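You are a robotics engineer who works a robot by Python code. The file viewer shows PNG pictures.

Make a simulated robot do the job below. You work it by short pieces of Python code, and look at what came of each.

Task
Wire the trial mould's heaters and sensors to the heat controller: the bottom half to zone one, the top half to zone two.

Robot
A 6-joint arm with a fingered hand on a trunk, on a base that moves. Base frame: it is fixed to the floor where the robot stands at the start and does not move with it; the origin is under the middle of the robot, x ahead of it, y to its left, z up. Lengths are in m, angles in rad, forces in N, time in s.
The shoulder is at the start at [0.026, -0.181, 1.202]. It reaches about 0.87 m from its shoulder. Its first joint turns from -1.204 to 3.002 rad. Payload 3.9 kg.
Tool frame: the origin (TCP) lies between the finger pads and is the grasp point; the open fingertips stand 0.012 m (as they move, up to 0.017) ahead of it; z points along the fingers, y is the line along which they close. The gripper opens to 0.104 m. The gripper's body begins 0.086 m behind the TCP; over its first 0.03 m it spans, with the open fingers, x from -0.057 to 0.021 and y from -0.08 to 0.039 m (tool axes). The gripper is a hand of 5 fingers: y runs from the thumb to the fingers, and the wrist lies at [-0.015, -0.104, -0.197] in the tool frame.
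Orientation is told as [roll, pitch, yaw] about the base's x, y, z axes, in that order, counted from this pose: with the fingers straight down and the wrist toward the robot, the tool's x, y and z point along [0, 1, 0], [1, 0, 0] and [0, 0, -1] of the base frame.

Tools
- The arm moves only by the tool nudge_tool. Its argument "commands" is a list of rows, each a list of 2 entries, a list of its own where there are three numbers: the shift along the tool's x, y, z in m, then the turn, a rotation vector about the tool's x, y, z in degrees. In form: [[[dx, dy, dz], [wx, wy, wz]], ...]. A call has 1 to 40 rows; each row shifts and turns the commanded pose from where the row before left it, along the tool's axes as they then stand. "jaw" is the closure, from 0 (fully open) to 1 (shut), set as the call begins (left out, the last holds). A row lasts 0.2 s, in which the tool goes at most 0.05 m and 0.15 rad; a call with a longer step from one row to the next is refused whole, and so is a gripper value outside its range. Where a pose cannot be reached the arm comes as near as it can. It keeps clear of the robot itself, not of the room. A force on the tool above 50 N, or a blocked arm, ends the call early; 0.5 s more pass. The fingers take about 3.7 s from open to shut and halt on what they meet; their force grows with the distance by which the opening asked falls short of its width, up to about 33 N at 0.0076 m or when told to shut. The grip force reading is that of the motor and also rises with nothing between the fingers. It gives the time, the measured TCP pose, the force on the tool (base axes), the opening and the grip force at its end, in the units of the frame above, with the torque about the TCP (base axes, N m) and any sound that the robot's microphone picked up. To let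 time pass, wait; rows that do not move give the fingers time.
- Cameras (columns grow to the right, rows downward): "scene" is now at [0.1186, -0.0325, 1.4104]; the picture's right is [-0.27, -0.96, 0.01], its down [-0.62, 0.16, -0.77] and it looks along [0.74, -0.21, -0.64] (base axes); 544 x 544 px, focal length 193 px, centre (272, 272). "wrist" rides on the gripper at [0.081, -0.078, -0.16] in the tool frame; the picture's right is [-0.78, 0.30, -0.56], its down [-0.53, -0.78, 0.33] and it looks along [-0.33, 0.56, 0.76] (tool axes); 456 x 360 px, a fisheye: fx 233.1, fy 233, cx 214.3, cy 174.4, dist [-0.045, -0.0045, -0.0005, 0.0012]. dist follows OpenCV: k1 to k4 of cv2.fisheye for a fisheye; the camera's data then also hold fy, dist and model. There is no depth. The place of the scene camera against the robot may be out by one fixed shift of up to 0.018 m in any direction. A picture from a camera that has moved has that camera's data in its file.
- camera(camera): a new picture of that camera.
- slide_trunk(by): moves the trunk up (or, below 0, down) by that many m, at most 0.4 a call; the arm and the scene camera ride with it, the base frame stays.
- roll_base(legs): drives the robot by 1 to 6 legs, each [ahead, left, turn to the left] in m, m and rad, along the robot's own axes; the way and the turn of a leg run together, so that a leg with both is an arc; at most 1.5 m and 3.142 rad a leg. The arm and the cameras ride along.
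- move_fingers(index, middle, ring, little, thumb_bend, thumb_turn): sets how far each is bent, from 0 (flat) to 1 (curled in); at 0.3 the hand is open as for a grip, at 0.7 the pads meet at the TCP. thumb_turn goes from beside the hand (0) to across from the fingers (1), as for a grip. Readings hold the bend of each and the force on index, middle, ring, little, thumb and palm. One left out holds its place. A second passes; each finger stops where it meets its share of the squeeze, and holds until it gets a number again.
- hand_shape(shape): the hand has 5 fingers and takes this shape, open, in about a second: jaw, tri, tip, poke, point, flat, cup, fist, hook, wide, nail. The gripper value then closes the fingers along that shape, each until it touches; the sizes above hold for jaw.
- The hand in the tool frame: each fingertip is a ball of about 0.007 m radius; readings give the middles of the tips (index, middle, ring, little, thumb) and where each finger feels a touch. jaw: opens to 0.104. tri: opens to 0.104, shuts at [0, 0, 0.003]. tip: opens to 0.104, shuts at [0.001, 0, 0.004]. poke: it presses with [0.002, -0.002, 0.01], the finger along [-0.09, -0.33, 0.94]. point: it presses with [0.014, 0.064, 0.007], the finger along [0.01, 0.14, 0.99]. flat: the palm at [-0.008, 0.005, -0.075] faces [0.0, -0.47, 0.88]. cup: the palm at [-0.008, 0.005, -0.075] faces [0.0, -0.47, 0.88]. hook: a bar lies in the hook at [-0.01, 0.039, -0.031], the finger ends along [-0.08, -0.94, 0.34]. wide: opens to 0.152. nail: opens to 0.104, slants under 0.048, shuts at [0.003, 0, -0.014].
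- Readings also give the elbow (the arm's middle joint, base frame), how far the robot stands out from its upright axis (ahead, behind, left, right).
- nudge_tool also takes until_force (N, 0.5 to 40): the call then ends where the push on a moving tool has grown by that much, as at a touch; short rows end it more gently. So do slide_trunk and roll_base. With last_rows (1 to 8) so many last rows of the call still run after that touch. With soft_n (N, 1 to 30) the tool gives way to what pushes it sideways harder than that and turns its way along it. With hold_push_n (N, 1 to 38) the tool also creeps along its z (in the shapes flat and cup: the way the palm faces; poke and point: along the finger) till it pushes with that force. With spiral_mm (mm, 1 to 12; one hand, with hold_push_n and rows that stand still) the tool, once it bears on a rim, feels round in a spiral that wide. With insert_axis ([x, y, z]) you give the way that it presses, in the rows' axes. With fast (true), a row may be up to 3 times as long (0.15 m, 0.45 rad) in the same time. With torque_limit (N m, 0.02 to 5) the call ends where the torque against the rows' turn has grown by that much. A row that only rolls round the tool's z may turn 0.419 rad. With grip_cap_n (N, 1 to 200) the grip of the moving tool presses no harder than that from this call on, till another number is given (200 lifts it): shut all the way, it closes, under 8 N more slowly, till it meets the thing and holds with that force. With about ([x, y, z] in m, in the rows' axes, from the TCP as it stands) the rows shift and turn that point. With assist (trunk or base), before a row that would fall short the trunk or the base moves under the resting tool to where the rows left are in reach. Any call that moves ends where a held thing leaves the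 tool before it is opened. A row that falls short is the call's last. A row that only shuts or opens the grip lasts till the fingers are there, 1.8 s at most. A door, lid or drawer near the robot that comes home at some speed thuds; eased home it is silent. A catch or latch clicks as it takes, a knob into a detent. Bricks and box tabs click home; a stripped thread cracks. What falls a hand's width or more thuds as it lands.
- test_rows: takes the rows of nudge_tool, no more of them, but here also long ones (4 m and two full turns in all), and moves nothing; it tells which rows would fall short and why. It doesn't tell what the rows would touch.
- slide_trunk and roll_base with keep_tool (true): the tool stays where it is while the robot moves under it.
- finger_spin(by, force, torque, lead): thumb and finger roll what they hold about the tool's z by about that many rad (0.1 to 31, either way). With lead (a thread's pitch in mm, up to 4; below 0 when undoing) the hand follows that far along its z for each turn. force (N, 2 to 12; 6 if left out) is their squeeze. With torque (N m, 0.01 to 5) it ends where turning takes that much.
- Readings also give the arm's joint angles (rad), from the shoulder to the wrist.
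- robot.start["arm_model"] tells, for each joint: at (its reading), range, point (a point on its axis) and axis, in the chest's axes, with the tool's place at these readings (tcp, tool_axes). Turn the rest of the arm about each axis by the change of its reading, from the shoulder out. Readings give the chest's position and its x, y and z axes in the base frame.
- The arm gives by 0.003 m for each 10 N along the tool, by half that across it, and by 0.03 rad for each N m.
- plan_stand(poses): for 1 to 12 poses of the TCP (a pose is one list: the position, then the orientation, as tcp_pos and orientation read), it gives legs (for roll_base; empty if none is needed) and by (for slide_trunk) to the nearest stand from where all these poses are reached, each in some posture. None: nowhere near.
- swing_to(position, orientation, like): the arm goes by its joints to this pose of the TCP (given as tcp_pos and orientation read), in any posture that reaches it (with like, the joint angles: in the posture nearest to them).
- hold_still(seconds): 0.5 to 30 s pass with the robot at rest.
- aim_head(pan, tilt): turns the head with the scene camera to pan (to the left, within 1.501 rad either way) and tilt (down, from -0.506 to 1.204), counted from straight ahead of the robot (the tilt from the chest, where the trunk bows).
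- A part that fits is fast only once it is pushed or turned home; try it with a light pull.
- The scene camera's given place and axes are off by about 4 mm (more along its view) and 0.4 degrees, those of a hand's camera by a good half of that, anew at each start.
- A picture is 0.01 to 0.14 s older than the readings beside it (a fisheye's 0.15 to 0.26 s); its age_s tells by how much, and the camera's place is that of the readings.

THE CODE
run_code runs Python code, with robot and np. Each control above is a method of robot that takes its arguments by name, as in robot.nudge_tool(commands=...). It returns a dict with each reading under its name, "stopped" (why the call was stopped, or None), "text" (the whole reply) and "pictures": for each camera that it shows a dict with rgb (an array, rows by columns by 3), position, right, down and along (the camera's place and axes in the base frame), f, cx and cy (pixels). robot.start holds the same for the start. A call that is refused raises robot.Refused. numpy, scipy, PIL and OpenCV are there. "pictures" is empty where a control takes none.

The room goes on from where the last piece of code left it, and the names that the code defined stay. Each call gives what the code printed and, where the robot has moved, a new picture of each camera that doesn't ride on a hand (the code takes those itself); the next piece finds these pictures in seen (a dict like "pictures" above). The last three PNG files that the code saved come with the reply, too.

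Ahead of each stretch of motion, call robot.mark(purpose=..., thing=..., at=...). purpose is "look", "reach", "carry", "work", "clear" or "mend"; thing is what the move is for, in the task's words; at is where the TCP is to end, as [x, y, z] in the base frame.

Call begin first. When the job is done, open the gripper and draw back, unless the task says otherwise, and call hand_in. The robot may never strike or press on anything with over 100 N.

Request:
begin()

```text
The code runs in /workdir/runs/start0.
t: 0.0
tcp_pos: [0.3786, -0.2612, 1.0659]
orientation: [0.002, 0.0, 0.0]
force: [0.4, -0.4, 0.0]
ft_torque: [-0.04, 0.01, 0.01]
gripper_width: 0.1039
grip_force: 0.0
shape: jaw
bend: [0.3, 0.3, 0.3, 0.3, 0.3, 0.97]
finger forces: [0.0, 0.0, 0.0, 0.0, 0.1, 0.1]
fingertips: [[0.0065, 0.0576, 0.0035], [-0.0105, 0.0588, 0.0038], [-0.0276, 0.059, 0.0004], [-0.0437, 0.0576, -0.0193], [-0.0005, -0.0592, 0.0015]]
joint angles: [0.609, 1.093, 0.0, 2.272, -2.009, 1.796, -2.515]
elbow: [0.1337, -0.4734, 1.0871]
trunk travel left (down, up): [-0.308, 0.149]
robot x, y, heading: [0.0017, 0.001, -0.001]
stands out: [0.456, 0.284, 0.284, 0.559]
chest position: [-0.0133, -0.0055, 1.2041]
chest axes: [[0.9982, 0.0002, -0.0607], [0.0, 1.0, 0.0034], [0.0607, -0.0034, 0.9981]]
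head pan, tilt: [-0.272, 0.637]
at 0 s; pictures: scene
```

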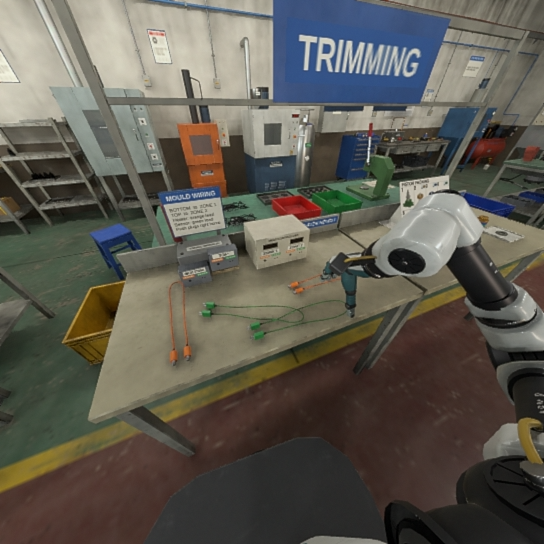

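```python
from PIL import Image
import cv2
print(robot.start.keys())
print(robot.start['arm_model'])
p=robot.start['pictures']['scene']
print({k:v for k,v in p.items() if k!='rgb'})
def crop(p,box,s,name):
    im=Image.fromarray(np.asarray(p['rgb']).astype(np.uint8)).crop(box)
    im=im.resize((im.width*s,im.height*s),Image.BICUBIC); im.save(name)
crop(p,(145,180,365,380),5,'a.png')
r=robot.camera(camera='wrist')
w=r['pictures']['wrist']
print({k:v for k,v in w.items() if k!='rgb'})
crop(w,(0,0,456,360),2,'b.png')
```

```text
dict_keys(['stopped', 'text', 't', 'tcp_pos', 'orientation', 'force', 'ft_torque', 'gripper_width', 'grip_force', 'shape', 'bend', 'finger forces', 'fingertips', 'joint angles', 'elbow', 'trunk travel left (down, up)', 'robot x, y, heading', 'stands out', 'chest position', 'chest axes', 'head pan, tilt', 'pictures', 'arm_model'])
{'at': [0.60982, 1.09205, 0.0, 2.27242, -2.00887, 1.79647, -2.51519], 'range': [[-1.15192, 2.96706], [-0.40143, 2.56563], [0.0, 0.0], [0.03491, 2.51327], [-2.86234, 2.86234], [-2.00713, 2.00713], [-3.00197, 3.00197]], 'point': [[0.0391, -0.1075, 0.0014], [0.0391, -0.1772, 0.0016], [0.0653, -0.2654, -0.0355], [0.1509, -0.4713, -0.1051], [0.2169, -0.4358, -0.0367], [0.2832, -0.2674, 0.0795], [0.3189, -0.2676, 0.0377]], 'axis': [[-0.0002, -1.0, 0.0034], [-0.8193, -0.0018, -0.5733], [0.0, 0.0, 0.0], [-0.509, -0.4581, 0.7288], [0.4555, 0.5751, 0.6796], [-0.4455, 0.8081, -0.3853], [0.6493, -0.0047, -0.7605]], 'slides': [False, False, False, False, False, False, False], 'tcp': [0.3995, -0.2535, -0.1111], 'tool_axes': [[0.0005, 1.0, -0.0058], [0.9981, -0.0001, 0.0609], [0.0608, -0.0058, -0.9981]]}
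{'position': array([ 0.1186, -0.0325,  1.4104]), 'right': array([-0.2688, -0.9631,  0.0131]), 'down': array([-0.6203,  0.1627, -0.7673]), 'along': array([ 0.7369, -0.2144, -0.6411]), 'f': 193.0, 'cx': 272.0, 'cy': 272.0, 'age_s': 0.107}
{'position': array([ 0.301 , -0.1809,  1.225 ]), 'right': array([ 0.2961, -0.7773,  0.5551]), 'down': array([-0.7773, -0.5338, -0.3329]), 'along': array([ 0.5551, -0.3329, -0.7622]), 'f': 233.1, 'cx': 214.3, 'cy': 174.4, 'fy': 233.0, 'dist': array([-0.045 , -0.0045, -0.0005,  0.0012]), 'model': 'fisheye', 'age_s': 0.185}
at 0 s; pictures: a.png, b.png
```

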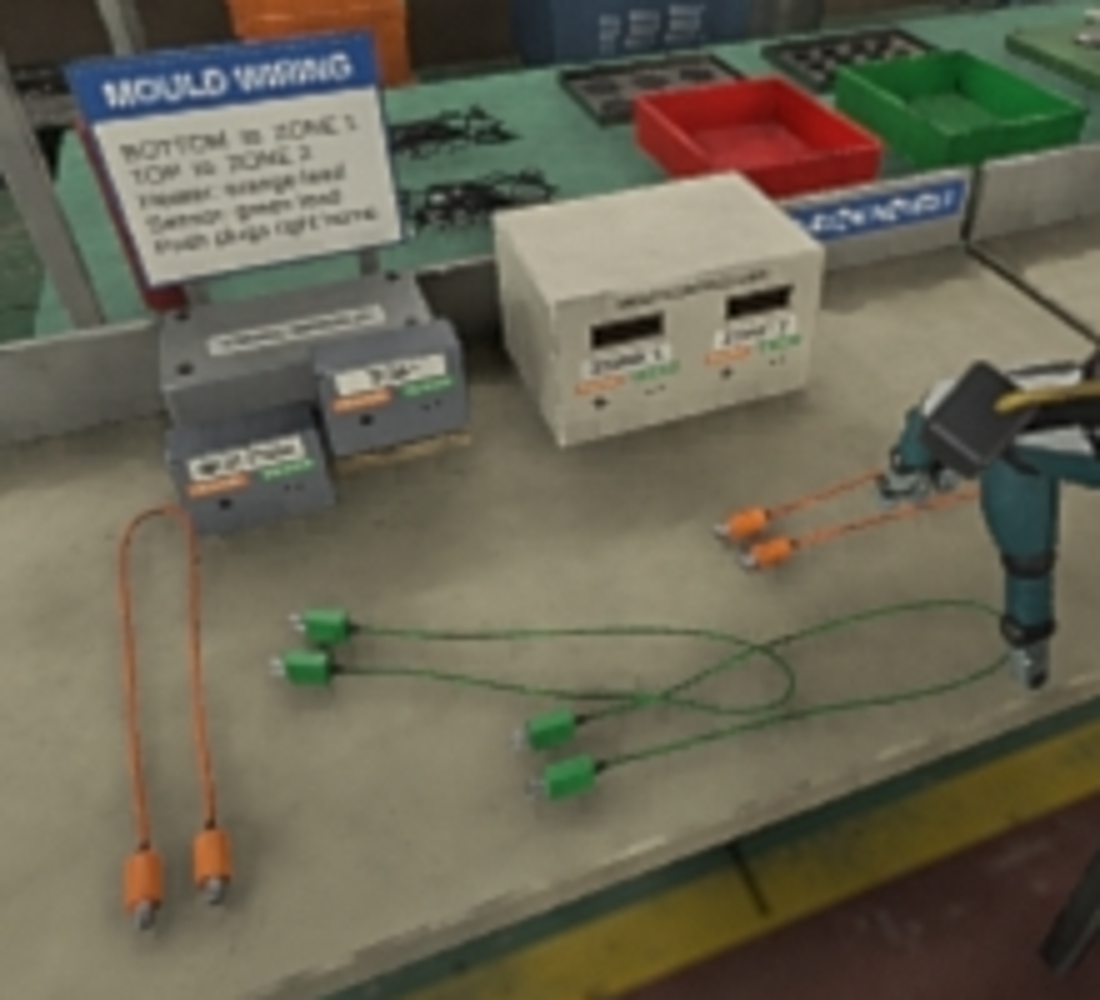

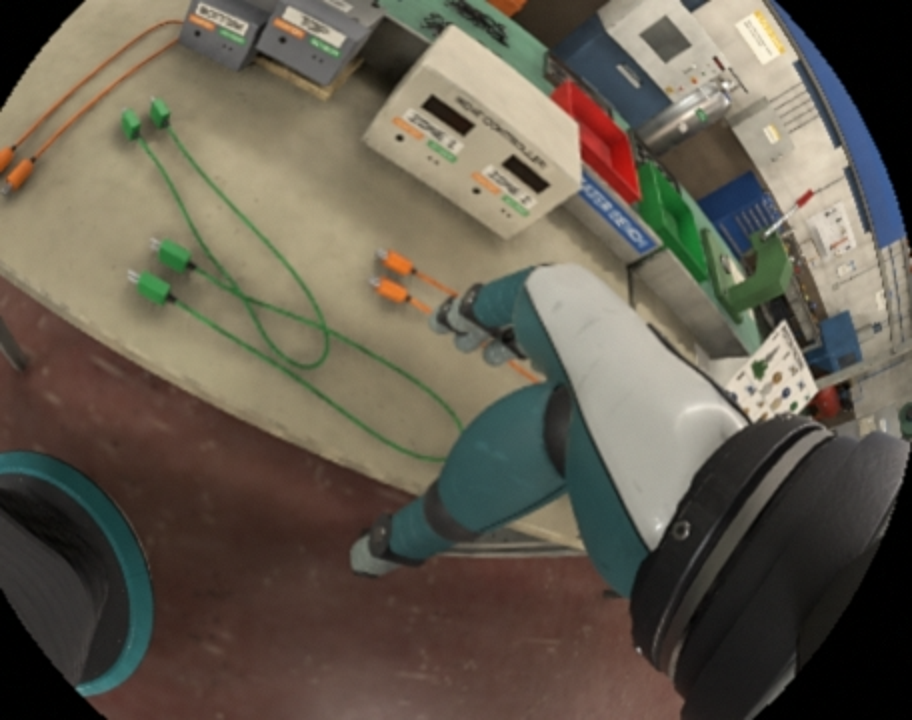

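```python
from scipy.spatial.transform import Rotation as Rot
np.set_printoptions(precision=4,suppress=True,linewidth=150)
def ray(p,u,v):
    if p.get('model')=='fisheye':
        K=np.array([[p['f'],0,p['cx']],[0,p['fy'],p['cy']],[0,0,1.]])
        x=(u-p['cx'])/p['f'];y=(v-p['cy'])/p['fy']
        td=np.hypot(x,y);k=p['dist'];t=td
        for i in range(20):
            t=td/(1+k[0]*t**2+k[1]*t**4+k[2]*t**6+k[3]*t**8)
        s=np.sin(t)/max(td,1e-9)
        d=np.array([x*s,y*s,np.cos(t)])
    else:
        d=np.array([(u-p['cx'])/p['f'],(v-p['cy'])/p['f'],1.])
    d=d[0]*np.array(p['right'])+d[1]*np.array(p['down'])+d[2]*np.array(p['along'])
    return np.array(p['position']),d/np.linalg.norm(d)
def proj(p,X):
    d=np.array(X)-np.array(p['position'])
    x,y,z=d@np.array(p['right']),d@np.array(p['down']),d@np.array(p['along'])
    if p.get('model')=='fisheye':
        r=np.hypot(x,y);t=np.arctan2(r,z);k=p['dist']
        td=t*(1+k[0]*t**2+k[1]*t**4+k[2]*t**6+k[3]*t**8)
        return np.stack([p['cx']+p['f']*td*x/r,p['cy']+p['fy']*td*y/r],-1)
    return np.stack([p['cx']+p['f']*x/z,p['cy']+p['f']*y/z],-1)
def tri(obs):
    A=np.zeros((3,3));b=np.zeros(3)
    for p,u,v in obs:
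        o,d=ray(p,u,v);M=np.eye(3)-np.outer(d,d);A+=M;b+=M@o
    X=np.linalg.solve(A,b)
    return X,[ (proj(p,X)-[u,v]).round(1) for p,u,v in obs]
def onz(p,u,v,z):
    o,d=ray(p,u,v);return o+d*(z-o[2])/d[2]
S0=p;W0=w
def sa(x,y): return (145+x/5-.5,180+y/5-.5)
def wa(x,y): return (x/2-.5,y/2-.5)
pts={'z1h':((600,402),(400,138)),'z2h':((726,373),(477,191)),'z1s':((654,390),(433,160)),'z2s':((778,361),(506,213)),
'bh':((225,503),(198,33)),'th':((367,420),(281,40)),'ts':((430,406),(313,59)),'bs':((292,487),(225,49)),
'ctlBL':((562,447),(364,140)),'ctlBR':((806,388),(505,238)),'ctlTL':((551,302),(420,62)),'ctlTR':((824,247),(581,183)),
'o1a':((746,523),(397,263)),'o1b':((771,552),(392,291)),'g1a':((326,625),(160,113)),'g1b':((307,667),(131,124)),'g2a':((551,729),(174,255)),'g2b':((568,777),(153,288)),'o2b':((212,853),(19,175))}
for k,(a,b) in pts.items():
    print(k,*tri([(S0,*sa(*a)),(W0,*wa(*b))]))
```

```text
z1h [ 0.7844 -0.1903  0.8991] [array([-0.1,  1.6]), array([ 2.3, -1.8])]
z2h [ 0.7985 -0.312   0.8986] [array([-0.4,  1.7]), array([ 2.8, -1.5])]
z1s [ 0.787  -0.2403  0.901 ] [array([-0.2,  1.6]), array([ 2.5, -1.7])]
z2s [ 0.7949 -0.3601  0.9048] [array([-0.6,  1.9]), array([ 3.3, -1.4])]
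bh [0.7673 0.1285 0.874 ] [array([0. , 0.6]), array([ 0.6, -0.7])]
th [0.773  0.0064 0.9278] [array([-0. ,  1.3]), array([ 1.7, -1.5])]
ts [ 0.7728 -0.0444  0.9305] [array([-0.1,  1.7]), array([ 2.3, -1.9])]
bs [0.7683 0.0755 0.8753] [array([0.1, 1.2]), array([ 1.3, -1.4])]
ctlBL [ 0.7826 -0.1548  0.8609] [array([-0. ,  0.8]), array([ 1.1, -1. ])]
ctlBR [ 0.7367 -0.3627  0.9145] [array([-0.5,  2. ]), array([ 3.2, -1.7])]
ctlTL [ 0.7969 -0.1514  0.9968] [array([-0.6,  2.1]), array([ 3.6, -1.7])]
ctlTR [ 0.8668 -0.4223  0.9788] [array([-1.6,  1.5]), array([3.5, 0.4])]
o1a [ 0.5843 -0.2528  0.9244] [array([0.5, 1.2]), array([ 1.1, -2.3])]
o1b [ 0.5508 -0.2589  0.9271] [array([0.5, 0.9]), array([ 0.7, -2.1])]
g1a [0.6269 0.0552 0.8597] [array([0.1, 0.6]), array([ 0.6, -0.9])]
g1b [0.5926 0.0695 0.8584] [array([0.1, 0.5]), array([ 0.4, -0.8])]
g2a [ 0.4867 -0.0846  0.8764] [array([0.1, 0.1]), array([ 0.1, -0.3])]
g2b [ 0.4515 -0.0879  0.8741] [array([0., 0.]), array([ 0. , -0.1])]
o2b [0.4673 0.1269 0.8549] [array([0.2, 0.5]), array([ 0.3, -0.9])]
at 0 s; pictures: none, as the robot has not moved
```

```python
R0=np.array([[0,1,0],[1,0,0],[0,0,-1.]]).T
def o2R(o): return Rot.from_euler('xyz',o).as_matrix()@R0
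def R2o(R): return Rot.from_matrix(R@R0.T).as_euler('xyz')
def gR(psi,a):
    # plug axis heading psi (deg, base), tilt a (deg): fingers lean toward plug's nose
    psi=np.radians(psi);a=np.radians(a)
    d=np.array([np.cos(psi),np.sin(psi),0]);dn=np.array([0,0,-1.])
    x=np.cos(a)*d-np.sin(a)*dn; z=np.sin(a)*d+np.cos(a)*dn
    return np.stack([x,np.cross(z,x),z],1)
for z in (0.83,0.85):
    print([onz(S0,u,v,z) for u,v in [(89,421),(250,371),(423,292),(128,275)]])
poses=[]
for y,z in [(0.128,.874),(0.075,.874),(0.006,.928),(-.045,.928),(-.19,.9),(-.24,.9),(-.31,.9),(-.36,.9)]:
    poses.append([0.76,y,z]+list(R2o(gR(0,25))))
picks=[[0.47,0.13,.86]+list(R2o(gR(180,25))),[0.62,0.06,.86]+list(R2o(gR(80,25))),[0.47,-.09,.86]+list(R2o(gR(90,25))),[0.63,-.28,.86]+list(R2o(gR(90,25)))]
for ps in (poses+picks,poses,poses[:4],poses[4:],picks):
    try: print(robot.plan_stand(poses=[[float(x) for x in q] for q in ps])['text'])
    except Exception as e: print(e)
crop(S0,(300,220,400,330),9,'a.png')
st=robot.start
Rt=o2R(st['orientation'])
for t in st['fingertips']:
    X=np.array(st['tcp_pos'])+Rt@np.array(t); print((proj(S0,X)+.5-[300,220])*9,(proj(W0,X)+.5)*2)
```

```text
[array([0.3575, 0.3516, 0.83  ]), array([ 0.3703, -0.0444,  0.83  ]), array([ 0.4963, -0.8096,  0.83  ]), array([0.9311, 0.4112, 0.83  ])]
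[array([0.3493, 0.3383, 0.85  ]), array([ 0.3616, -0.0439,  0.85  ]), array([ 0.4833, -0.7828,  0.85  ]), array([0.9031, 0.3959, 0.85  ])]
legs: None
by: None
legs: [[0.075, 0.15, 0.0], [0.0, 0.0, 0.262]]
by: -0.1
legs: [[0.075, 0.225, 0.0], [0.0, 0.0, 0.262]]
by: -0.1
legs: [[0.15, 0.0, 0.0]]
by: 0.0
legs: [[0.075, 0.0, 0.0], [0.0, 0.0, 0.524]]
by: 0.1
[179.4257 588.9912] [444.4699 325.7038]
[230.1514 576.8139] [471.0511 343.0928]
[284.5549 557.8206] [500.3823 358.7722]
[351.4569 501.1385] [549.3893 365.4592]
[425.1578 902.2195] [374.0945 568.2748]
at 0 s; pictures: scene, a.png
```

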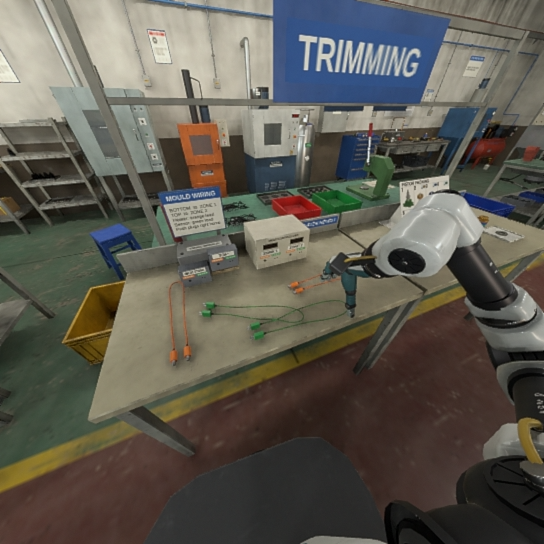

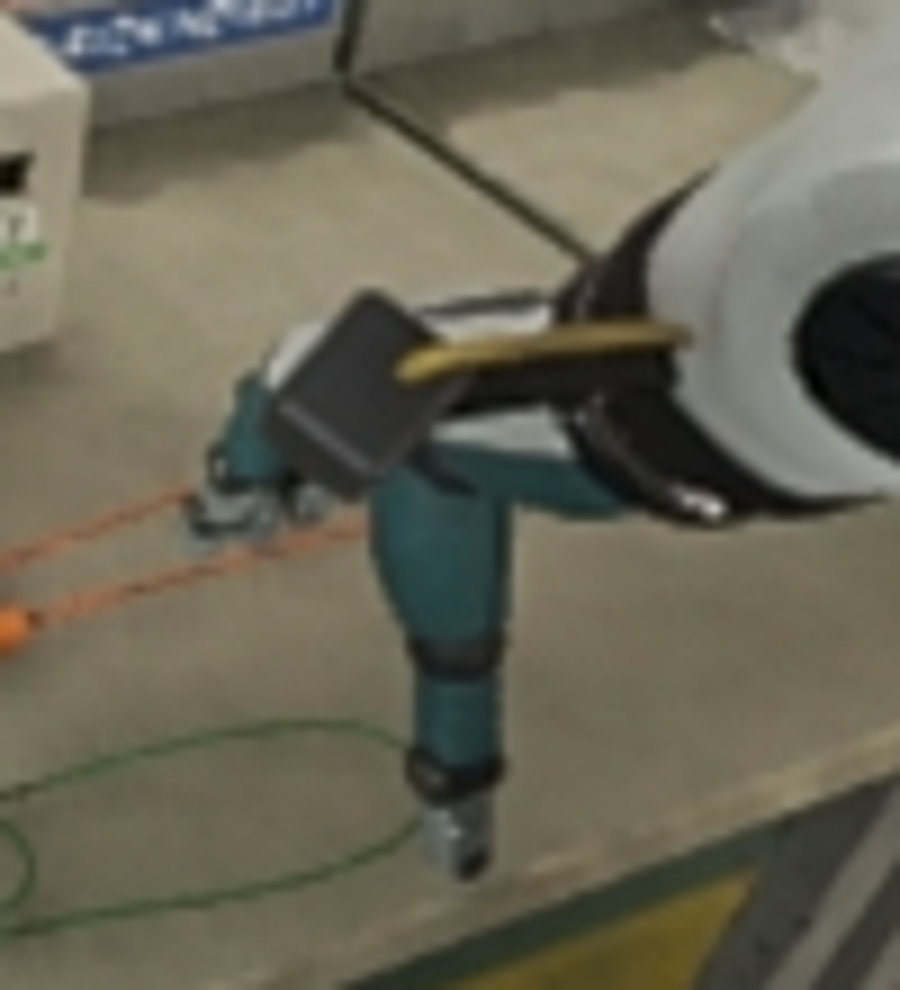

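```python
from scipy.optimize import least_squares
def adj(p,x):
    q=dict(p);C=np.stack([p['right'],p['down'],p['along']],1)
    q['position']=np.array(p['position'])+C@x[:3]
    C2=C@Rot.from_rotvec(x[3:6]).as_matrix()
    q['right'],q['down'],q['along']=C2.T
    return q
tips=[np.array(st['tcp_pos'])+Rt@np.array(t) for t in st['fingertips']]
def res(x):
    S=adj(S0,x);r=[]
    for k,(a,b) in pts.items():
        o=[(S,*sa(*a)),(W0,*wa(*b))];X,_=tri(o)
        for pp,u,v in o: r+=list((proj(pp,X)-[u,v])/0.4)
    r+=list((proj(S,tips[4])-[300+465/9-.5,220+855/9-.5])/0.7)
    r+=list((proj(S,tips[0])-[300+208/9-.5,220+525/9-.5])/1.2)
    zs=[tri([(S,*sa(*pts[k][0])),(W0,*wa(*pts[k][1]))])[0][2] for k in ['g1a','g1b','g2a','g2b','o2b']]
    r+=list((zs-np.mean(zs))/0.004)
    return np.r_[r,x[:3]/0.012,x[3:]/0.007]
xs=least_squares(res,np.zeros(6)).x;print(xs)
S=adj(S0,xs)
for k,(a,b) in pts.items():
    print(k,*tri([(S,*sa(*a)),(W0,*wa(*b))]))
crop(W0,(0,0,230,170),5,'a.png')
crop(S0,(160,290,280,375),9,'b.png')
crop(S0,(170,210,320,300),8,'c.png')
```

```text
[-0.0029  0.0112  0.0068 -0.0022 -0.0098  0.0126]
z1h [ 0.8253 -0.1895  0.8626] [array([-0.,  0.]), array([ 0.1, -0.1])]
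z2h [ 0.8515 -0.3238  0.8532] [array([ 0. , -0.1]), array([-0.1,  0. ])]
z1s [ 0.8331 -0.2442  0.8607] [array([ 0., -0.]), array([-0.,  0.])]
z2s [ 0.8494 -0.3773  0.8583] [array([-0.,  0.]), array([ 0.1, -0. ])]
bh [0.7872 0.1439 0.854 ] [array([-0. , -0.4]), array([-0.4,  0.4])]
th [0.7937 0.017  0.9084] [array([ 0., -0.]), array([-0., -0.])]
ts [ 0.7962 -0.0354  0.9089] [array([-0. ,  0.3]), array([ 0.4, -0.3])]
bs [0.7906 0.0897 0.853 ] [array([0. , 0.2]), array([ 0.2, -0.2])]
ctlBL [ 0.8254 -0.151   0.8204] [array([ 0. , -0.5]), array([-0.6,  0.6])]
ctlBR [ 0.814  -0.3935  0.8471] [array([ 0. , -0.1]), array([-0.1,  0. ])]
ctlTL [ 0.813  -0.1473  0.9815] [array([-0.1,  0.4]), array([ 0.6, -0.3])]
ctlTR [ 0.8305 -0.4007  0.9884] [array([-0.1,  0.1]), array([0.3, 0. ])]
o1a [ 0.6579 -0.2734  0.8386] [array([0. , 0.1]), array([ 0.1, -0.2])]
o1b [ 0.6276 -0.2849  0.8298] [array([0.1, 0.2]), array([ 0.1, -0.4])]
g1a [0.6454 0.0701 0.8341] [array([-0. , -0.2]), array([-0.2,  0.3])]
g1b [0.6086 0.0847 0.8338] [array([-0.1, -0.2]), array([-0.2,  0.3])]
g2a [ 0.5055 -0.0748  0.8385] [array([-0.1, -0.2]), array([-0.1,  0.4])]
g2b [ 0.467  -0.0783  0.837 ] [array([-0.1, -0.1]), array([-0. ,  0.2])]
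o2b [0.4748 0.1421 0.8357] [array([0.1, 0.2]), array([ 0.1, -0.4])]
at 0 s; pictures: a.png, b.png, c.png
```

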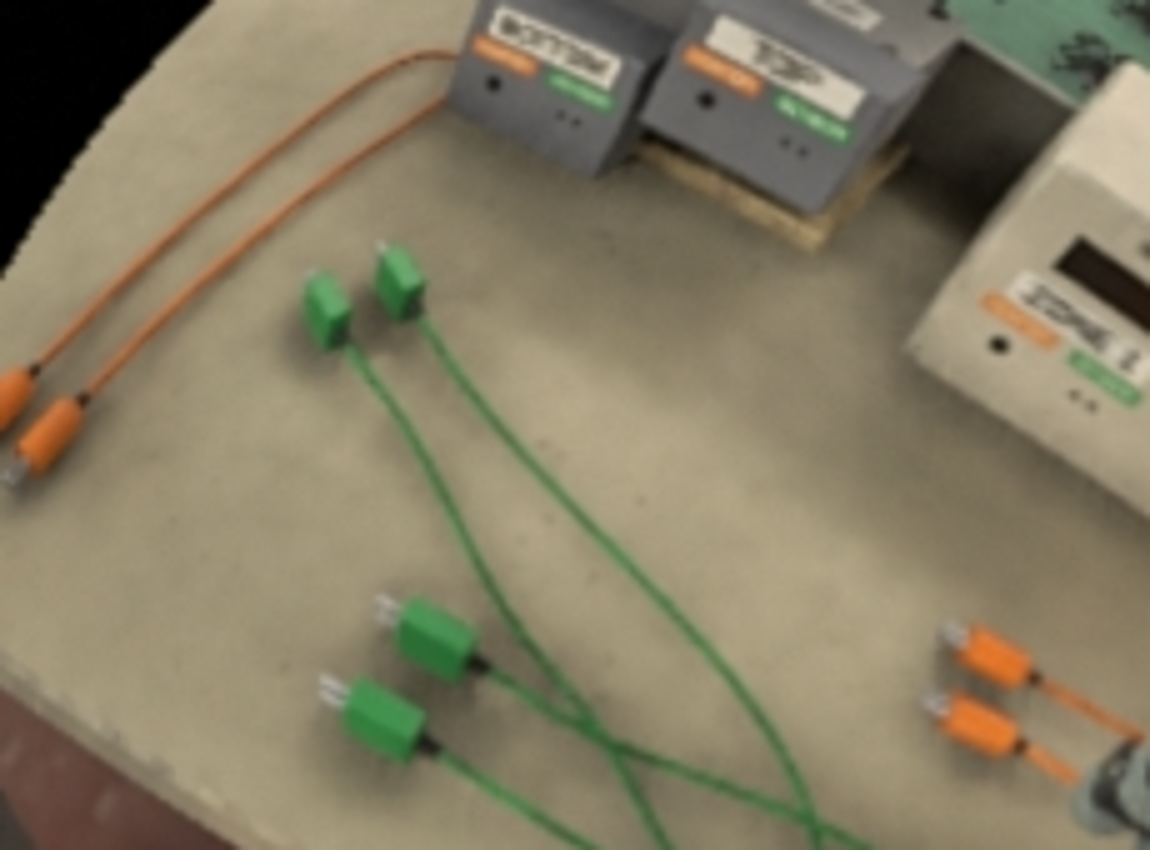

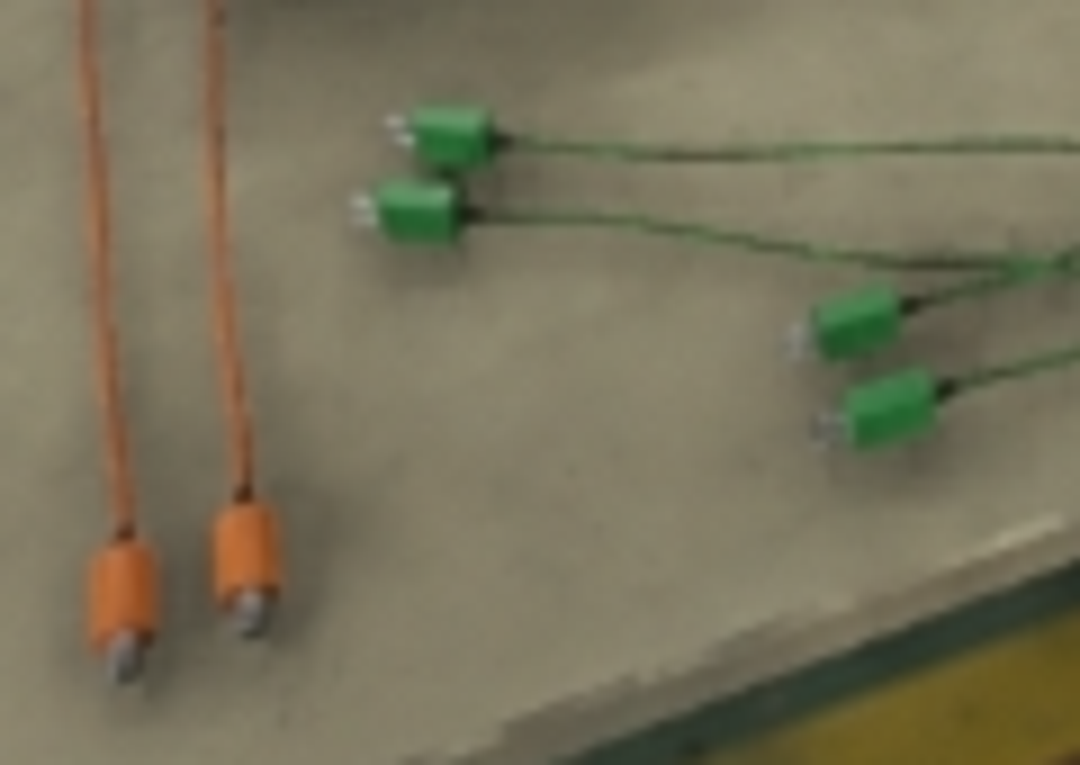

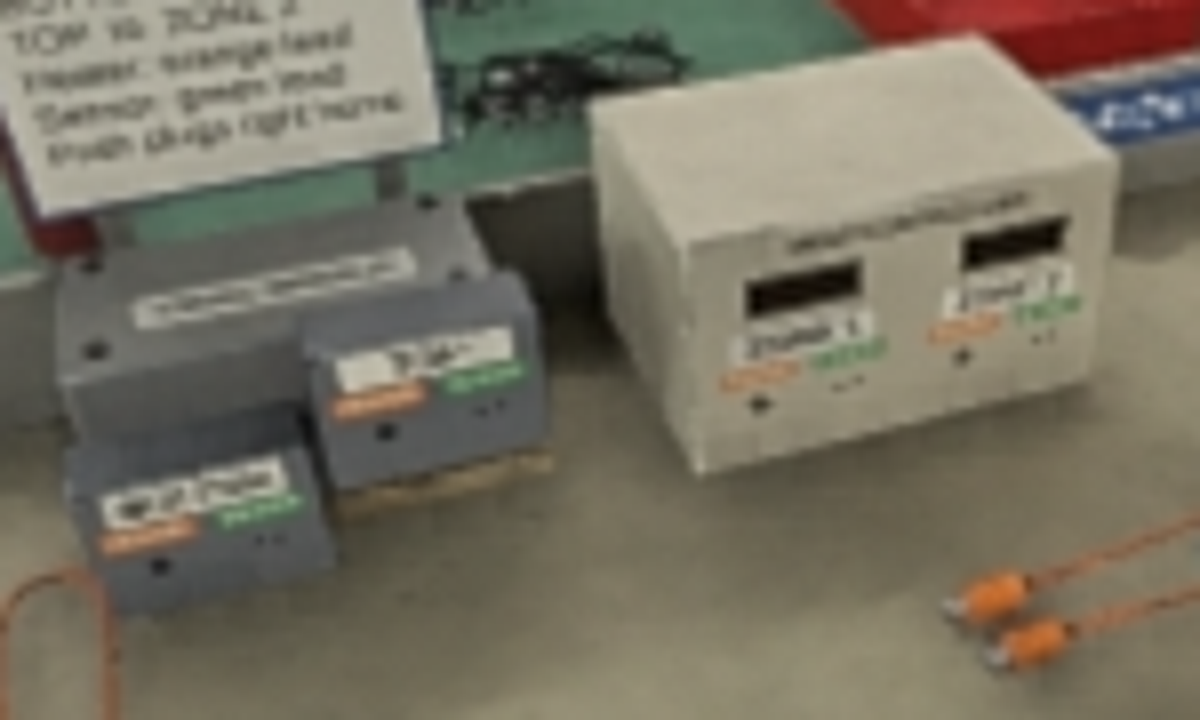

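```python
AM=robot.start['arm_model']
q0=np.array(AM['at']);AP=np.array(AM['point']);AX=np.array(AM['axis']);RG=np.array(AM['range'])
JI=[0,1,3,4,5,6]
def rotm(a,t):
    a=a/np.linalg.norm(a);K=np.array([[0,-a[2],a[1]],[a[2],0,-a[0]],[-a[1],a[0],0]]);return np.eye(3)+np.sin(t)*K+(1-np.cos(t))*K@K
def fk(q,ch):
    R=ch[1].copy();t=ch[0].copy();P=[];A=[]
    for i in JI:
        P.append(t+R@AP[i]);A.append(R@AX[i])
        Ri=rotm(AX[i],q[i]-q0[i]);t=t+R@(AP[i]-Ri@AP[i]);R=R@Ri
    return t+R@np.array(AM['tcp']),R@np.array(AM['tool_axes']).T,np.array(P),np.array(A)
def chest(s): return np.array(s['chest position']),np.array(s['chest axes']).T
CH0=chest(st)
def chest_at(x,y,h,dz=0):
    Rz=rotm(np.array([0,0,1.]),h);return Rz@CH0[0]+[x,y,dz],Rz@CH0[1]
def ik(pos,R,ch,q,n=60):
    q=np.array(q,float)
    for it in range(n):
        t,Rc,P,A=fk(q,ch)
        e=np.r_[pos-t,0.3*Rot.from_matrix(R@Rc.T).as_rotvec()]
        if np.linalg.norm(e)<2e-4:break
        J=np.vstack([np.cross(A,t-P).T,0.3*A.T])
        d=np.linalg.solve(J.T@J+1e-4*np.eye(6),J.T@e);d*=min(1,0.3/np.abs(d).max())
        q[JI]+=d;q=np.clip(q,RG[:,0],RG[:,1])
    return q,np.linalg.norm(e),P
print(fk(q0,CH0))
from scipy.spatial.transform import Slerp
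def follow(way,ch,q,pr=True):
    t,R,_,_=fk(q,ch);out=[]
    for name,p1,R1 in way:
        rv=Rot.from_matrix(R1@R.T).as_rotvec();n=int(max(np.linalg.norm(rv)/0.2,np.linalg.norm(p1-t)/0.05))+1;em=0
        for k in range(1,n+1):
            q,e,P=ik(t+(np.array(p1)-t)*k/n,Rot.from_rotvec(rv*k/n).as_matrix()@R,ch,q);em=max(em,e)
        t,R=np.array(p1),R1
        if pr:print(name,q.round(2),'err %.3f %.3f'%(e,em),'elbow',P[2].round(2))
        out.append((q,em))
    return out
for b in [(0.15,0,0,0),(0.2,0.05,0,0),(0.15,0.1,0.4,0)]:
    print(b)
    follow([('o1',np.array([.63,-.285,.84]),gR(85,20)),('z2h',np.array([.80,-.32,.86]),gR(0,20)),('th',np.array([.77,.017,.91]),gR(0,20)),('bh',np.array([.77,.14,.86]),gR(0,20)),('g1',np.array([.61,.08,.84]),gR(75,20)),('g2',np.array([.47,-.08,.84]),gR(90,20)),('o2',np.array([.47,.14,.84]),gR(185,20))],chest_at(*b),q0)
print([onz(S,u,v,.825) for u,v in [(89,421),(250,368),(423,292),(128,275)]])
```

```text
(array([ 0.3787, -0.2585,  1.0681]), array([[ 0.0001,  1.    ,  0.0001],
       [ 1.    , -0.0001, -0.0024],
       [-0.0024,  0.0002, -0.9999]]), array([[ 0.0258, -0.113 ,  1.2028],
       [ 0.0258, -0.1827,  1.2027],
       [ 0.1309, -0.4764,  1.0884],
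       [ 0.201 , -0.4411,  1.1528],
       [ 0.2742, -0.2731,  1.2653],
       [ 0.3073, -0.2732,  1.2215]]), array([[ 0.    , -1.    ,  0.    ],
       [-0.8526, -0.    , -0.5225],
       [-0.4638, -0.4607,  0.7568],
       [ 0.4959,  0.5729,  0.6526],
       [-0.4681,  0.8093, -0.3548],
       [ 0.602 , -0.002 , -0.7985]]))
(0.15, 0, 0, 0)
o1 [ 0.14  0.82  0.    1.7  -2.13  1.04 -2.88] err 0.000 0.000 elbow [ 0.22 -0.42  0.98]
z2h [ 0.73  0.25  0.    1.5  -2.86  1.76 -1.74] err 0.266 0.266 elbow [ 0.4  -0.26  0.97]
th [-0.07 -0.4   0.    2.34 -2.86  1.29 -2.75] err 0.471 0.537 elbow [ 0.17 -0.05  0.9 ]
bh [-0.06 -0.4   0.    2.15 -2.86  1.22 -2.52] err 0.445 0.456 elbow [ 0.17 -0.05  0.9 ]
g1 [-0.04 -0.4   0.    2.11 -2.86  1.33 -3.  ] err 0.149 0.396 elbow [ 0.17 -0.05  0.9 ]
g2 [-0.24  0.3   0.    2.41 -2.69  1.36 -2.75] err 0.000 0.146 elbow [ 0.11 -0.28  0.89]
o2 [ 0.38 -0.4   0.    1.45 -2.86  1.99 -3.  ] err 0.422 0.422 elbow [ 0.3  -0.05  0.92]
(0.2, 0.05, 0, 0)
o1 [-0.15  1.15  0.    1.73 -1.83  0.73 -2.88] err 0.000 0.001 elbow [ 0.23 -0.43  1.06]
z2h [ 0.61  0.4   0.    1.6  -2.86  1.76 -1.7 ] err 0.206 0.206 elbow [ 0.41 -0.26  0.96]
th [-0.32 -0.4   0.    2.42 -2.86  1.06 -2.99] err 0.449 0.493 elbow [ 0.14 -0.    0.91]
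bh [-0.37 -0.4   0.    2.24 -2.86  0.9  -2.86] err 0.418 0.435 elbow [ 0.13 -0.    0.91]
g1 [-0.19 -0.4   0.    2.29 -2.86  1.37 -3.  ] err 0.144 0.372 elbow [ 0.18 -0.    0.9 ]
g2 [-0.42  0.83  0.    2.5  -2.58  1.07 -2.35] err 0.000 0.144 elbow [ 0.15 -0.38  0.99]
o2 [ 0.26 -0.39  0.    1.63 -2.7   2.01 -3.  ] err 0.415 0.415 elbow [ 0.32 -0.01  0.91]
(0.15, 0.1, 0.4, 0)
o1 [-0.83  1.72  0.    1.27 -2.56 -0.29 -1.41] err 0.115 0.267 elbow [ 0.41 -0.35  1.2 ]
z2h [ 0.31  1.06  0.    1.34 -2.82  1.52 -1.29] err 0.000 0.143 elbow [ 0.42 -0.3   1.05]
th [ 0.58  0.24  0.    2.08 -2.86  2.01 -1.53] err 0.355 0.355 elbow [ 0.45 -0.06  0.94]
bh [ 0.47 -0.1   0.    2.21 -2.86  2.01 -1.72] err 0.494 0.494 elbow [0.38 0.03 0.91]
g1 [-0.03  0.49  0.    2.28 -2.86  1.48 -2.09] err 0.035 0.439 elbow [ 0.31 -0.2   0.91]
g2 [-1.12  2.21  0.    2.51 -2.86  1.3  -0.26] err 0.202 0.202 elbow [ 0.47 -0.3   1.24]
o2 [-1.06  2.57  0.    1.9  -1.9  -0.72 -2.41] err 0.161 0.215 elbow [ 0.56 -0.12  1.3 ]
[array([0.3574, 0.363 , 0.825 ]), array([ 0.3754, -0.0336,  0.825 ]), array([ 0.4836, -0.772 ,  0.825 ]), array([0.9329, 0.4239, 0.825 ])]
at 0 s; pictures: none, as the robot has not moved
```

```python
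from PIL import ImageDraw
def show(p,box,s,name=None,lines=(),dots=(),gain=1.0):
    box=tuple(int(round(b)) for b in box)
    im=Image.fromarray(np.clip(np.asarray(p['rgb'])*gain,0,255).astype(np.uint8)).crop(box)
    im=im.resize((im.width*s,im.height*s),Image.BICUBIC);d=ImageDraw.Draw(im)
    f=lambda X:tuple((proj(p,X)+.5-box[:2])*s)
    for a,b in lines:d.line([f(a),f(b)],fill=(255,0,255))
    for X in dots:
        u,v=f(X);d.line([u-4,v,u+4,v],fill=(255,0,0));d.line([u,v-4,u,v+4],fill=(255,0,0))
    if name:im.save(name)
    return im
import itertools
def boxl(c,R,h):
    V=list(itertools.product((-1,1),repeat=3));L=[]
    for a,b in itertools.combinations(V,2):
        if sum(x!=y for x,y in zip(a,b))==1:L.append((c+R@(np.array(a)*h),c+R@(np.array(b)*h)))
    return L
def Rz(d):return rotm(np.array([0,0,1.]),np.radians(d))
def grid(ims,n,name):
    w,h=max(i.width for i in ims),max(i.height for i in ims)
    G=Image.new('RGB',(w*n,h*((len(ims)+n-1)//n)))
    for i,m in enumerate(ims):G.paste(m,(w*(i%n),h*(i//n)))
    G.save(name)
ims=[]
for c,ps in [(np.array([0.6086,0.0847,0.8338]),74),(np.array([0.467,-0.0783,0.837]),96)]:
  for pp in (S,W0):
    u,v=proj(pp,c)
    for h in (None,[.015,.011,.006],[.015,.006,.011]):
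        ims.append(show(pp,(u-14,v-11,u+14,v+11),13,lines=boxl(c,Rz(ps),np.array(h)) if h else ()))
grid(ims,3,'a.png')
qf=q0.copy();qf[4]+=np.pi;qf[5]*=-1;qf[6]+=np.pi
for b in [(0.2,0,0,0),(0.2,0.1,0,-.05),(0.15,0.1,0.4,-.05)]:
    print(b)
    follow([('o1',np.array([.63,-.285,.84]),gR(85,20)),('z2h',np.array([.80,-.32,.86]),gR(0,20)),('th',np.array([.77,.017,.91]),gR(0,20)),('bh',np.array([.77,.14,.86]),gR(0,20)),('g1',np.array([.61,.08,.84]),gR(75,20)),('g2',np.array([.47,-.08,.84]),gR(90,20)),('o2',np.array([.47,.14,.84]),gR(185,20))],chest_at(*b),qf)
```

```text
(0.2, 0, 0, 0)
o1 [-0.1   0.7   0.    2.18  0.69 -1.16  0.6 ] err 0.000 0.004 elbow [ 0.22 -0.39  0.95]
z2h [ 0.64 -0.04  0.    1.3  -0.68 -1.54  1.61] err 0.000 0.000 elbow [ 0.43 -0.17  0.94]
th [ 0.67 -0.4   0.    1.12 -1.37 -1.7   1.87] err 0.241 0.241 elbow [ 0.42 -0.05  0.97]
bh [ 0.75 -0.4   0.    0.72 -1.36 -1.75  2.23] err 0.341 0.341 elbow [ 0.44 -0.05  0.99]
g1 [-0.15 -0.4   0.    1.88 -2.12 -0.6   0.04] err 0.720 0.720 elbow [ 0.2  -0.05  0.9 ]
g2 [-0.38  0.39  0.    2.51 -2.7   1.31  3.  ] err 0.184 0.184 elbow [ 0.12 -0.31  0.91]
o2 [ 0.09 -0.4   0.    1.84 -2.86  2.01  1.74] err 0.099 0.102 elbow [ 0.27 -0.05  0.9 ]
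(0.2, 0.1, 0, -0.05)
o1 [-0.31  1.41  0.    2.09  1.21 -0.61  0.7 ] err 0.052 0.059 elbow [ 0.27 -0.41  1.17]
z2h [ 0.71  0.19  0.    1.33 -0.46 -1.59  1.5 ] err 0.000 0.003 elbow [ 0.45 -0.15  0.91]
th [ 0.71 -0.4   0.    1.33 -1.24 -1.74  1.62] err 0.134 0.134 elbow [0.43 0.05 0.93]
bh [ 0.68 -0.4   0.    1.08 -1.4  -1.72  1.9 ] err 0.265 0.265 elbow [0.43 0.05 0.92]
g1 [-0.08 -0.37  0.    2.42 -2.86  1.51  3.  ] err 0.173 0.639 elbow [0.21 0.04 0.84]
g2 [-0.26  1.43  0.    2.51 -2.33  0.89  3.  ] err 0.411 0.411 elbow [ 0.24 -0.41  1.1 ]
o2 [ 0.26 -0.31  0.    1.97 -2.59  2.01  2.09] err 0.154 0.304 elbow [0.32 0.02 0.85]
(0.15, 0.1, 0.4, -0.05)
o1 [-0.48  1.39  0.    2.08  1.44 -0.48  0.65] err 0.291 0.291 elbow [ 0.41 -0.35  1.15]
z2h [ 0.34  0.84  0.    1.51  0.11 -1.7   1.9 ] err 0.000 0.383 elbow [ 0.42 -0.25  0.95]
th [ 0.74 -0.09  0.    1.46 -0.89 -1.98  1.71] err 0.000 0.000 elbow [0.45 0.06 0.92]
bh [ 0.81 -0.31  0.    1.09 -0.99 -1.86  2.01] err 0.000 0.000 elbow [0.42 0.13 0.94]
g1 [ 0.08 -0.31  0.    2.33 -0.39 -1.58  0.5 ] err 0.000 0.014 elbow [0.24 0.05 0.84]
g2 [-1.02  0.76  0.    2.51 -0.25 -1.    1.38] err 0.106 0.106 elbow [ 0.21 -0.37  1.06]
o2 [-0.85  2.57  0.    2.36  1.42  0.54  0.36] err 0.104 0.104 elbow [ 0.53 -0.13  1.3 ]
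at 0 s; pictures: a.png
```

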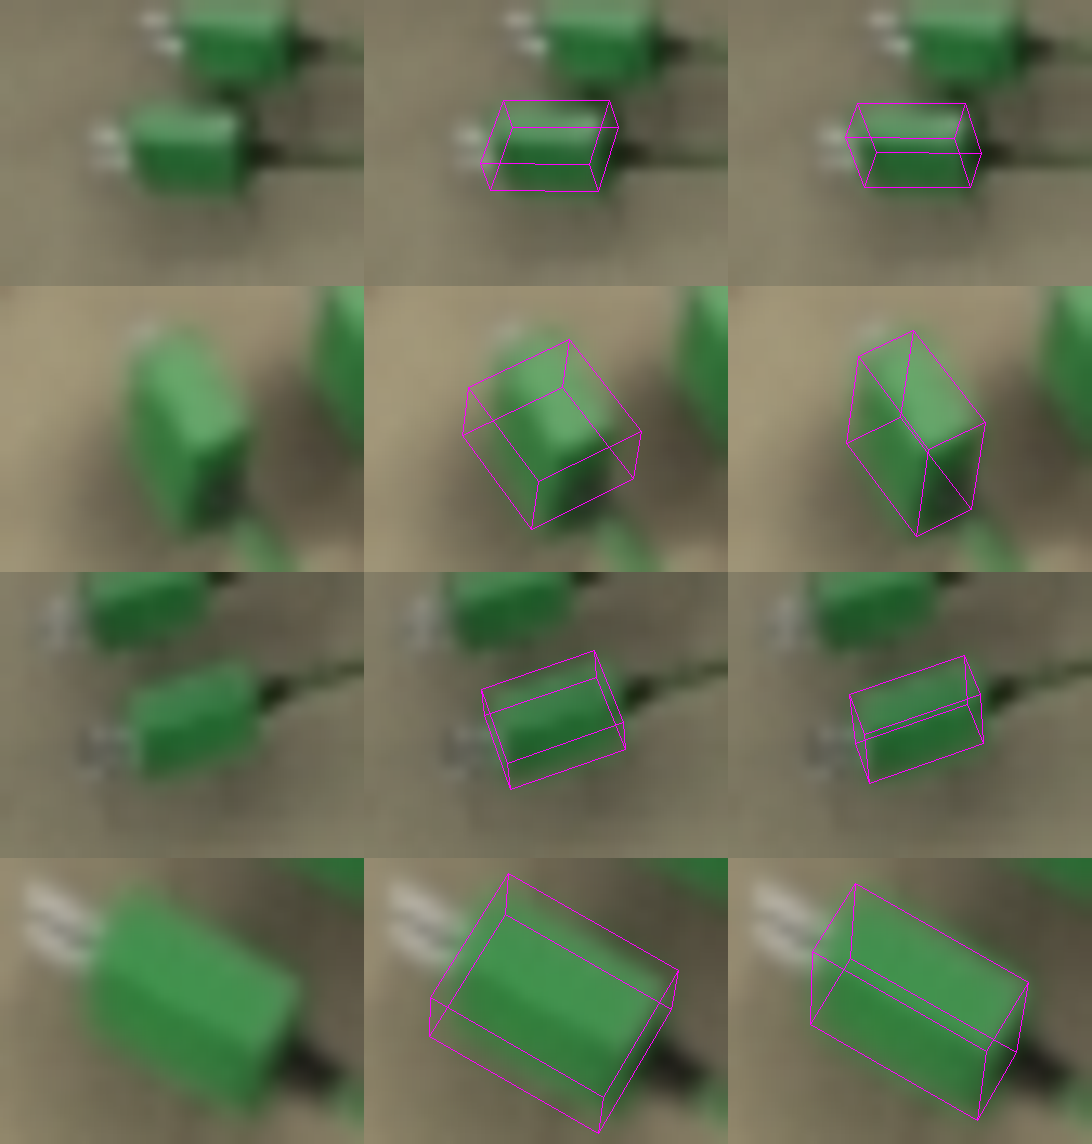

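```python
for x in (0.85,0.9,0.95,1.0,1.05):
    print(x,robot.plan_stand(poses=[[x,-0.25,0.86]+[float(v) for v in R2o(gR(0,20))]])['text'].replace('\n',' '))
T={'o1':([.64,-.28,.84],85),'g1':([.62,.08,.84],75),'g2':([.48,-.08,.84],95),'o2':([.47,.16,.84],190),
'bh':([.77,.144,.854],0),'bs':([.77,.09,.854],0),'th':([.77,.017,.908],0),'ts':([.77,-.035,.908],0),'z1h':([.80,-.19,.86],0),'z1s':([.80,-.24,.86],0),'z2h':([.80,-.315,.86],0),'z2s':([.80,-.365,.86],0)}
seeds=[np.array([.3,.5,0,1.6,0,-1.4,s]) for s in (1.5,0,-1.5)]
def feas(pos,R,ch):
    for s in seeds:
        q,e,P=ik(np.array(pos),R,ch,s,25)
        if e<1e-3 and q[5]<0:
            return q,min((q-RG[:,0])[JI].min(),(RG[:,1]-q)[JI].min()),P
    return None
import time;t0=time.time()
rs=[]
for b in itertools.product((0.1,0.15,0.2),(0.05,0.15,0.25,0.35),(-.3,0,.3),(0,0.06)):
    ch=chest_at(*b);ok=[]
    for k,(pos,ps) in T.items():
        f=feas(pos,gR(ps,20),ch)
        if f and f[1]>0.08 and f[0][3]>0.7:ok.append(k)
    rs.append((len(ok),b,[k for k in T if k not in ok]))
for r_ in sorted(rs,reverse=True)[:25]:print(r_)
print(time.time()-t0)
```

```text
0.85 legs: [[0.225, 0.0, 0.0]] by: -0.1
0.9 legs: [[0.225, 0.0, 0.0]] by: -0.2
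0.95 legs: [[0.225, 0.0, 0.0], [0.0, 0.0, 0.262]] by: -0.2
1.0 legs: [[0.225, 0.0, 0.0], [0.0, 0.0, 0.524]] by: -0.2
1.05 legs: [[0.225, 0.0, 0.0], [0.0, 0.0, 0.524]] by: -0.2
(10, (0.2, 0.25, 0.3, 0.06), ['o1', 'g2'])
(9, (0.15, 0.25, 0.3, 0), ['o1', 'g2', 'o2'])
(9, (0.15, 0.15, 0.3, 0.06), ['o1', 'g2', 'o2'])
(9, (0.1, 0.15, 0.3, 0), ['o1', 'g2', 'o2'])
(8, (0.2, 0.35, 0, 0), ['g2', 'o2', 'z2h', 'z2s'])
(8, (0.2, 0.25, 0, 0), ['g2', 'o2', 'bh', 'bs'])
(8, (0.2, 0.15, 0.3, 0.06), ['o1', 'g2', 'o2', 'bh'])
(8, (0.2, 0.15, 0.3, 0), ['o1', 'g2', 'o2', 'bh'])
(8, (0.15, 0.25, 0.3, 0.06), ['o1', 'g2', 'o2', 'z2s'])
(8, (0.15, 0.15, 0.3, 0), ['o1', 'g2', 'o2', 'bh'])
(8, (0.1, 0.05, 0.3, 0.06), ['g1', 'o2', 'bh', 'bs'])
(7, (0.2, 0.35, 0.3, 0.06), ['o1', 'g1', 'g2', 'z2h', 'z2s'])
(7, (0.2, 0.25, 0.3, 0), ['o1', 'g1', 'g2', 'th', 'ts'])
(7, (0.2, 0.25, 0, 0.06), ['g2', 'o2', 'bh', 'bs', 'z2s'])
(7, (0.15, 0.35, 0.3, 0.06), ['o1', 'g2', 'z1s', 'z2h', 'z2s'])
(7, (0.15, 0.35, 0.3, 0), ['o1', 'g1', 'g2', 'z2h', 'z2s'])
(7, (0.1, 0.25, 0.3, 0.06), ['g2', 'o2', 'z1s', 'z2h', 'z2s'])
(7, (0.1, 0.25, 0.3, 0), ['o1', 'g2', 'o2', 'z2h', 'z2s'])
(7, (0.1, 0.15, 0.3, 0.06), ['g2', 'o2', 'bh', 'z2h', 'z2s'])
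(6, (0.2, 0.35, 0.3, 0), ['o1', 'g1', 'g2', 'o2', 'th', 'z2s'])
(6, (0.2, 0.35, 0, 0.06), ['o1', 'g2', 'o2', 'z1s', 'z2h', 'z2s'])
(6, (0.2, 0.15, 0, 0.06), ['g1', 'o2', 'bh', 'bs', 'th', 'ts'])
(6, (0.15, 0.25, 0, 0.06), ['o2', 'bh', 'bs', 'z1s', 'z2h', 'z2s'])
(6, (0.15, 0.25, 0, 0), ['g2', 'o2', 'bh', 'bs', 'z2h', 'z2s'])
(6, (0.15, 0.05, 0.3, 0.06), ['o1', 'g1', 'g2', 'o2', 'bh', 'bs'])
9.91847562789917
at 0 s; pictures: scene
```

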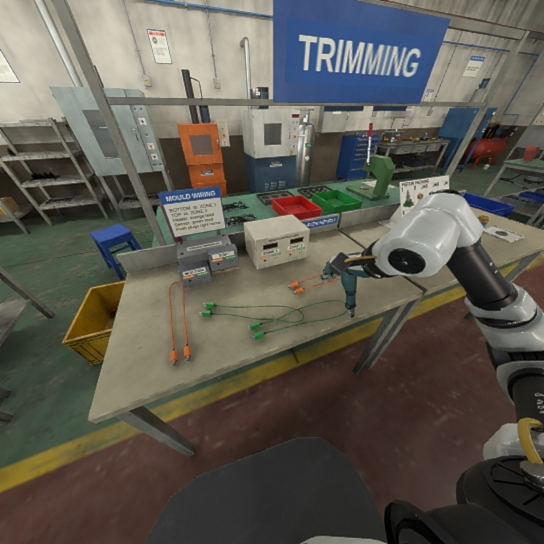

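```python
def poseset(keys,a=15):
    L=[]
    for k in keys:
        pos,ps=T[k];pos=np.array(pos)
        if ps==0: L+=[(k,pos+[.01,0,0],gR(0,a)),(k+'-',pos+[-.09,0,0.01],gR(0,a))]
        else: L+=[(k,pos,gR(ps,a)),(k+'^',pos+[0,0,.06],gR(ps,a))]
    return L
def score(b,L,pr=False):
    ch=chest_at(*b);m=9
    for k,pos,R in L:
        f=feas(pos,R,ch)
        if not f:
            if pr:print(k,'no');continue
            return -1
        mm=min(f[1],f[0][3]-0.6,-f[0][5]-0.2,(f[2][2][2]-0.88)*4)
        if pr:print(k,f[0].round(2),round(mm,2),f[2][2].round(2))
        m=min(m,mm)
    return m
LA=poseset(['g2','th','z2s','o1','ts','z2h']);LB=poseset(['o2','bh','z1s','g1','bs','z1h'])
rs=[(score(b,LA),b) for b in itertools.product((0.06,0.1,0.14,0.18),(0,0.04,.08,0.12),(.1,.25,.4,.55),(0,0.04,.08))]
rs.sort(reverse=True);print(rs[:8]);score(rs[0][1],LA,True)
rs=[(score(b,LB),b) for b in itertools.product((0.06,0.1,0.14,0.18),(.15,.2,.25,.3,.35),(-.05,.1,.25,.4),(0,0.04,.08))]
rs.sort(reverse=True);print(rs[:8]);score(rs[0][1],LB,True)
for L in (LA,LB):print(robot.plan_stand(poses=[[float(v) for v in np.r_[pos,R2o(R)]] for k,pos,R in L])['text'])
```

```text
[(np.float64(-0.30667562501116297), (0.1, 0.04, 0.25, 0.08)), (-1, (0.18, 0.12, 0.55, 0.08)), (-1, (0.18, 0.12, 0.55, 0.04)), (-1, (0.18, 0.12, 0.55, 0)), (-1, (0.18, 0.12, 0.4, 0.08)), (-1, (0.18, 0.12, 0.4, 0.04)), (-1, (0.18, 0.12, 0.4, 0)), (-1, (0.18, 0.12, 0.25, 0.08))]
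g2 [-0.35  0.09  0.    2.29  0.16 -1.19  0.31] 0.23 [ 0.08 -0.19  0.97]
g2^ [-0.29  0.12  0.    2.45  0.17 -1.4   0.36] 0.06 [ 0.1  -0.19  0.96]
th [ 1.07 -0.25  0.    0.37 -0.81 -1.53  2.22] -0.23 [0.43 0.02 1.14]
th- [ 0.64 -0.38  0.    1.13 -1.02 -1.75  1.95] 0.02 [0.33 0.04 1.04]
z2s [ 1.    0.36  0.    0.29 -0.5  -1.06  1.84] -0.31 [ 0.46 -0.18  1.12]
z2s- [ 0.44  0.45  0.    1.26 -0.26 -1.51  1.76] 0.5 [ 0.34 -0.24  1.02]
o1 [-0.13  0.84  0.    1.75  0.7  -0.82  0.61] 0.62 [ 0.22 -0.37  1.06]
o1^ [-0.22  1.07  0.    1.89  0.76 -0.8   0.82] 0.6 [ 0.23 -0.42  1.12]
ts [ 0.94 -0.18  0.    0.63 -0.8  -1.58  2.07] 0.03 [ 0.42 -0.01  1.1 ]
ts- [ 0.59 -0.3   0.    1.26 -0.97 -1.76  1.85] 0.11 [0.33 0.01 1.02]
z2h [ 0.93  0.28  0.    0.47 -0.52 -1.19  1.86] -0.13 [ 0.45 -0.16  1.1 ]
z2h- [ 0.45  0.34  0.    1.3  -0.36 -1.57  1.77] 0.44 [ 0.34 -0.2   1.01]
[(np.float64(0.2001224916477713), (0.14, 0.25, 0.4, 0.08)), (np.float64(0.1849172331190716), (0.18, 0.3, 0.25, 0.08)), (np.float64(0.1249999285985881), (0.14, 0.2, 0.4, 0.04)), (np.float64(0.12108150718067101), (0.14, 0.2, 0.4, 0.08)), (np.float64(0.11095594775188644), (0.18, 0.3, 0.25, 0.04)), (np.float64(0.10876784599541667), (0.18, 0.2, 0.4, 0.08)), (np.float64(0.10751887337157351), (0.14, 0.25, 0.4, 0.04)), (np.float64(0.09502000361811991), (0.18, 0.25, 0.4, 0.08))]
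o2 [-0.15  0.57  0.    2.15  1.26 -1.65 -0.82] 0.35 [ 0.28 -0.09  1.  ]
o2^ [-0.14  0.78  0.    2.3   1.43 -1.57 -0.64] 0.22 [ 0.31 -0.13  1.05]
bh [ 0.62 -0.01  0.    1.06 -0.7  -1.65  2.02] 0.35 [0.42 0.17 1.02]
bh- [ 0.33 -0.12  0.    1.52 -0.82 -1.79  1.9 ] 0.22 [0.33 0.17 0.97]
z1s [ 0.52  0.71  0.    0.83 -0.05 -1.23  1.77] 0.23 [ 0.45 -0.05  1.07]
z1s- [-0.15  1.01  0.    1.51  0.32 -1.4   2.16] 0.61 [ 0.34 -0.17  1.11]
g1 [-0.32  0.48  0.    2.11  0.05 -1.1   1.07] 0.4 [ 0.22 -0.08  1.  ]
g1^ [-0.34  0.65  0.    2.27  0.13 -1.24  1.2 ] 0.24 [ 0.25 -0.12  1.03]
bs [ 0.55  0.09  0.    1.16 -0.61 -1.65  1.96] 0.35 [0.42 0.13 1.01]
bs- [ 0.27  0.02  0.    1.61 -0.69 -1.81  1.88] 0.2 [0.33 0.12 0.97]
z1h [ 0.49  0.64  0.    0.97 -0.1  -1.34  1.82] 0.37 [ 0.44 -0.04  1.05]
z1h- [-0.06  0.88  0.    1.59  0.19 -1.54  2.12] 0.47 [ 0.34 -0.14  1.07]
legs: None
by: None
legs: [[0.075, 0.225, 0.0], [0.0, 0.0, 0.262]]
by: -0.1
at 0 s; pictures: scene
```

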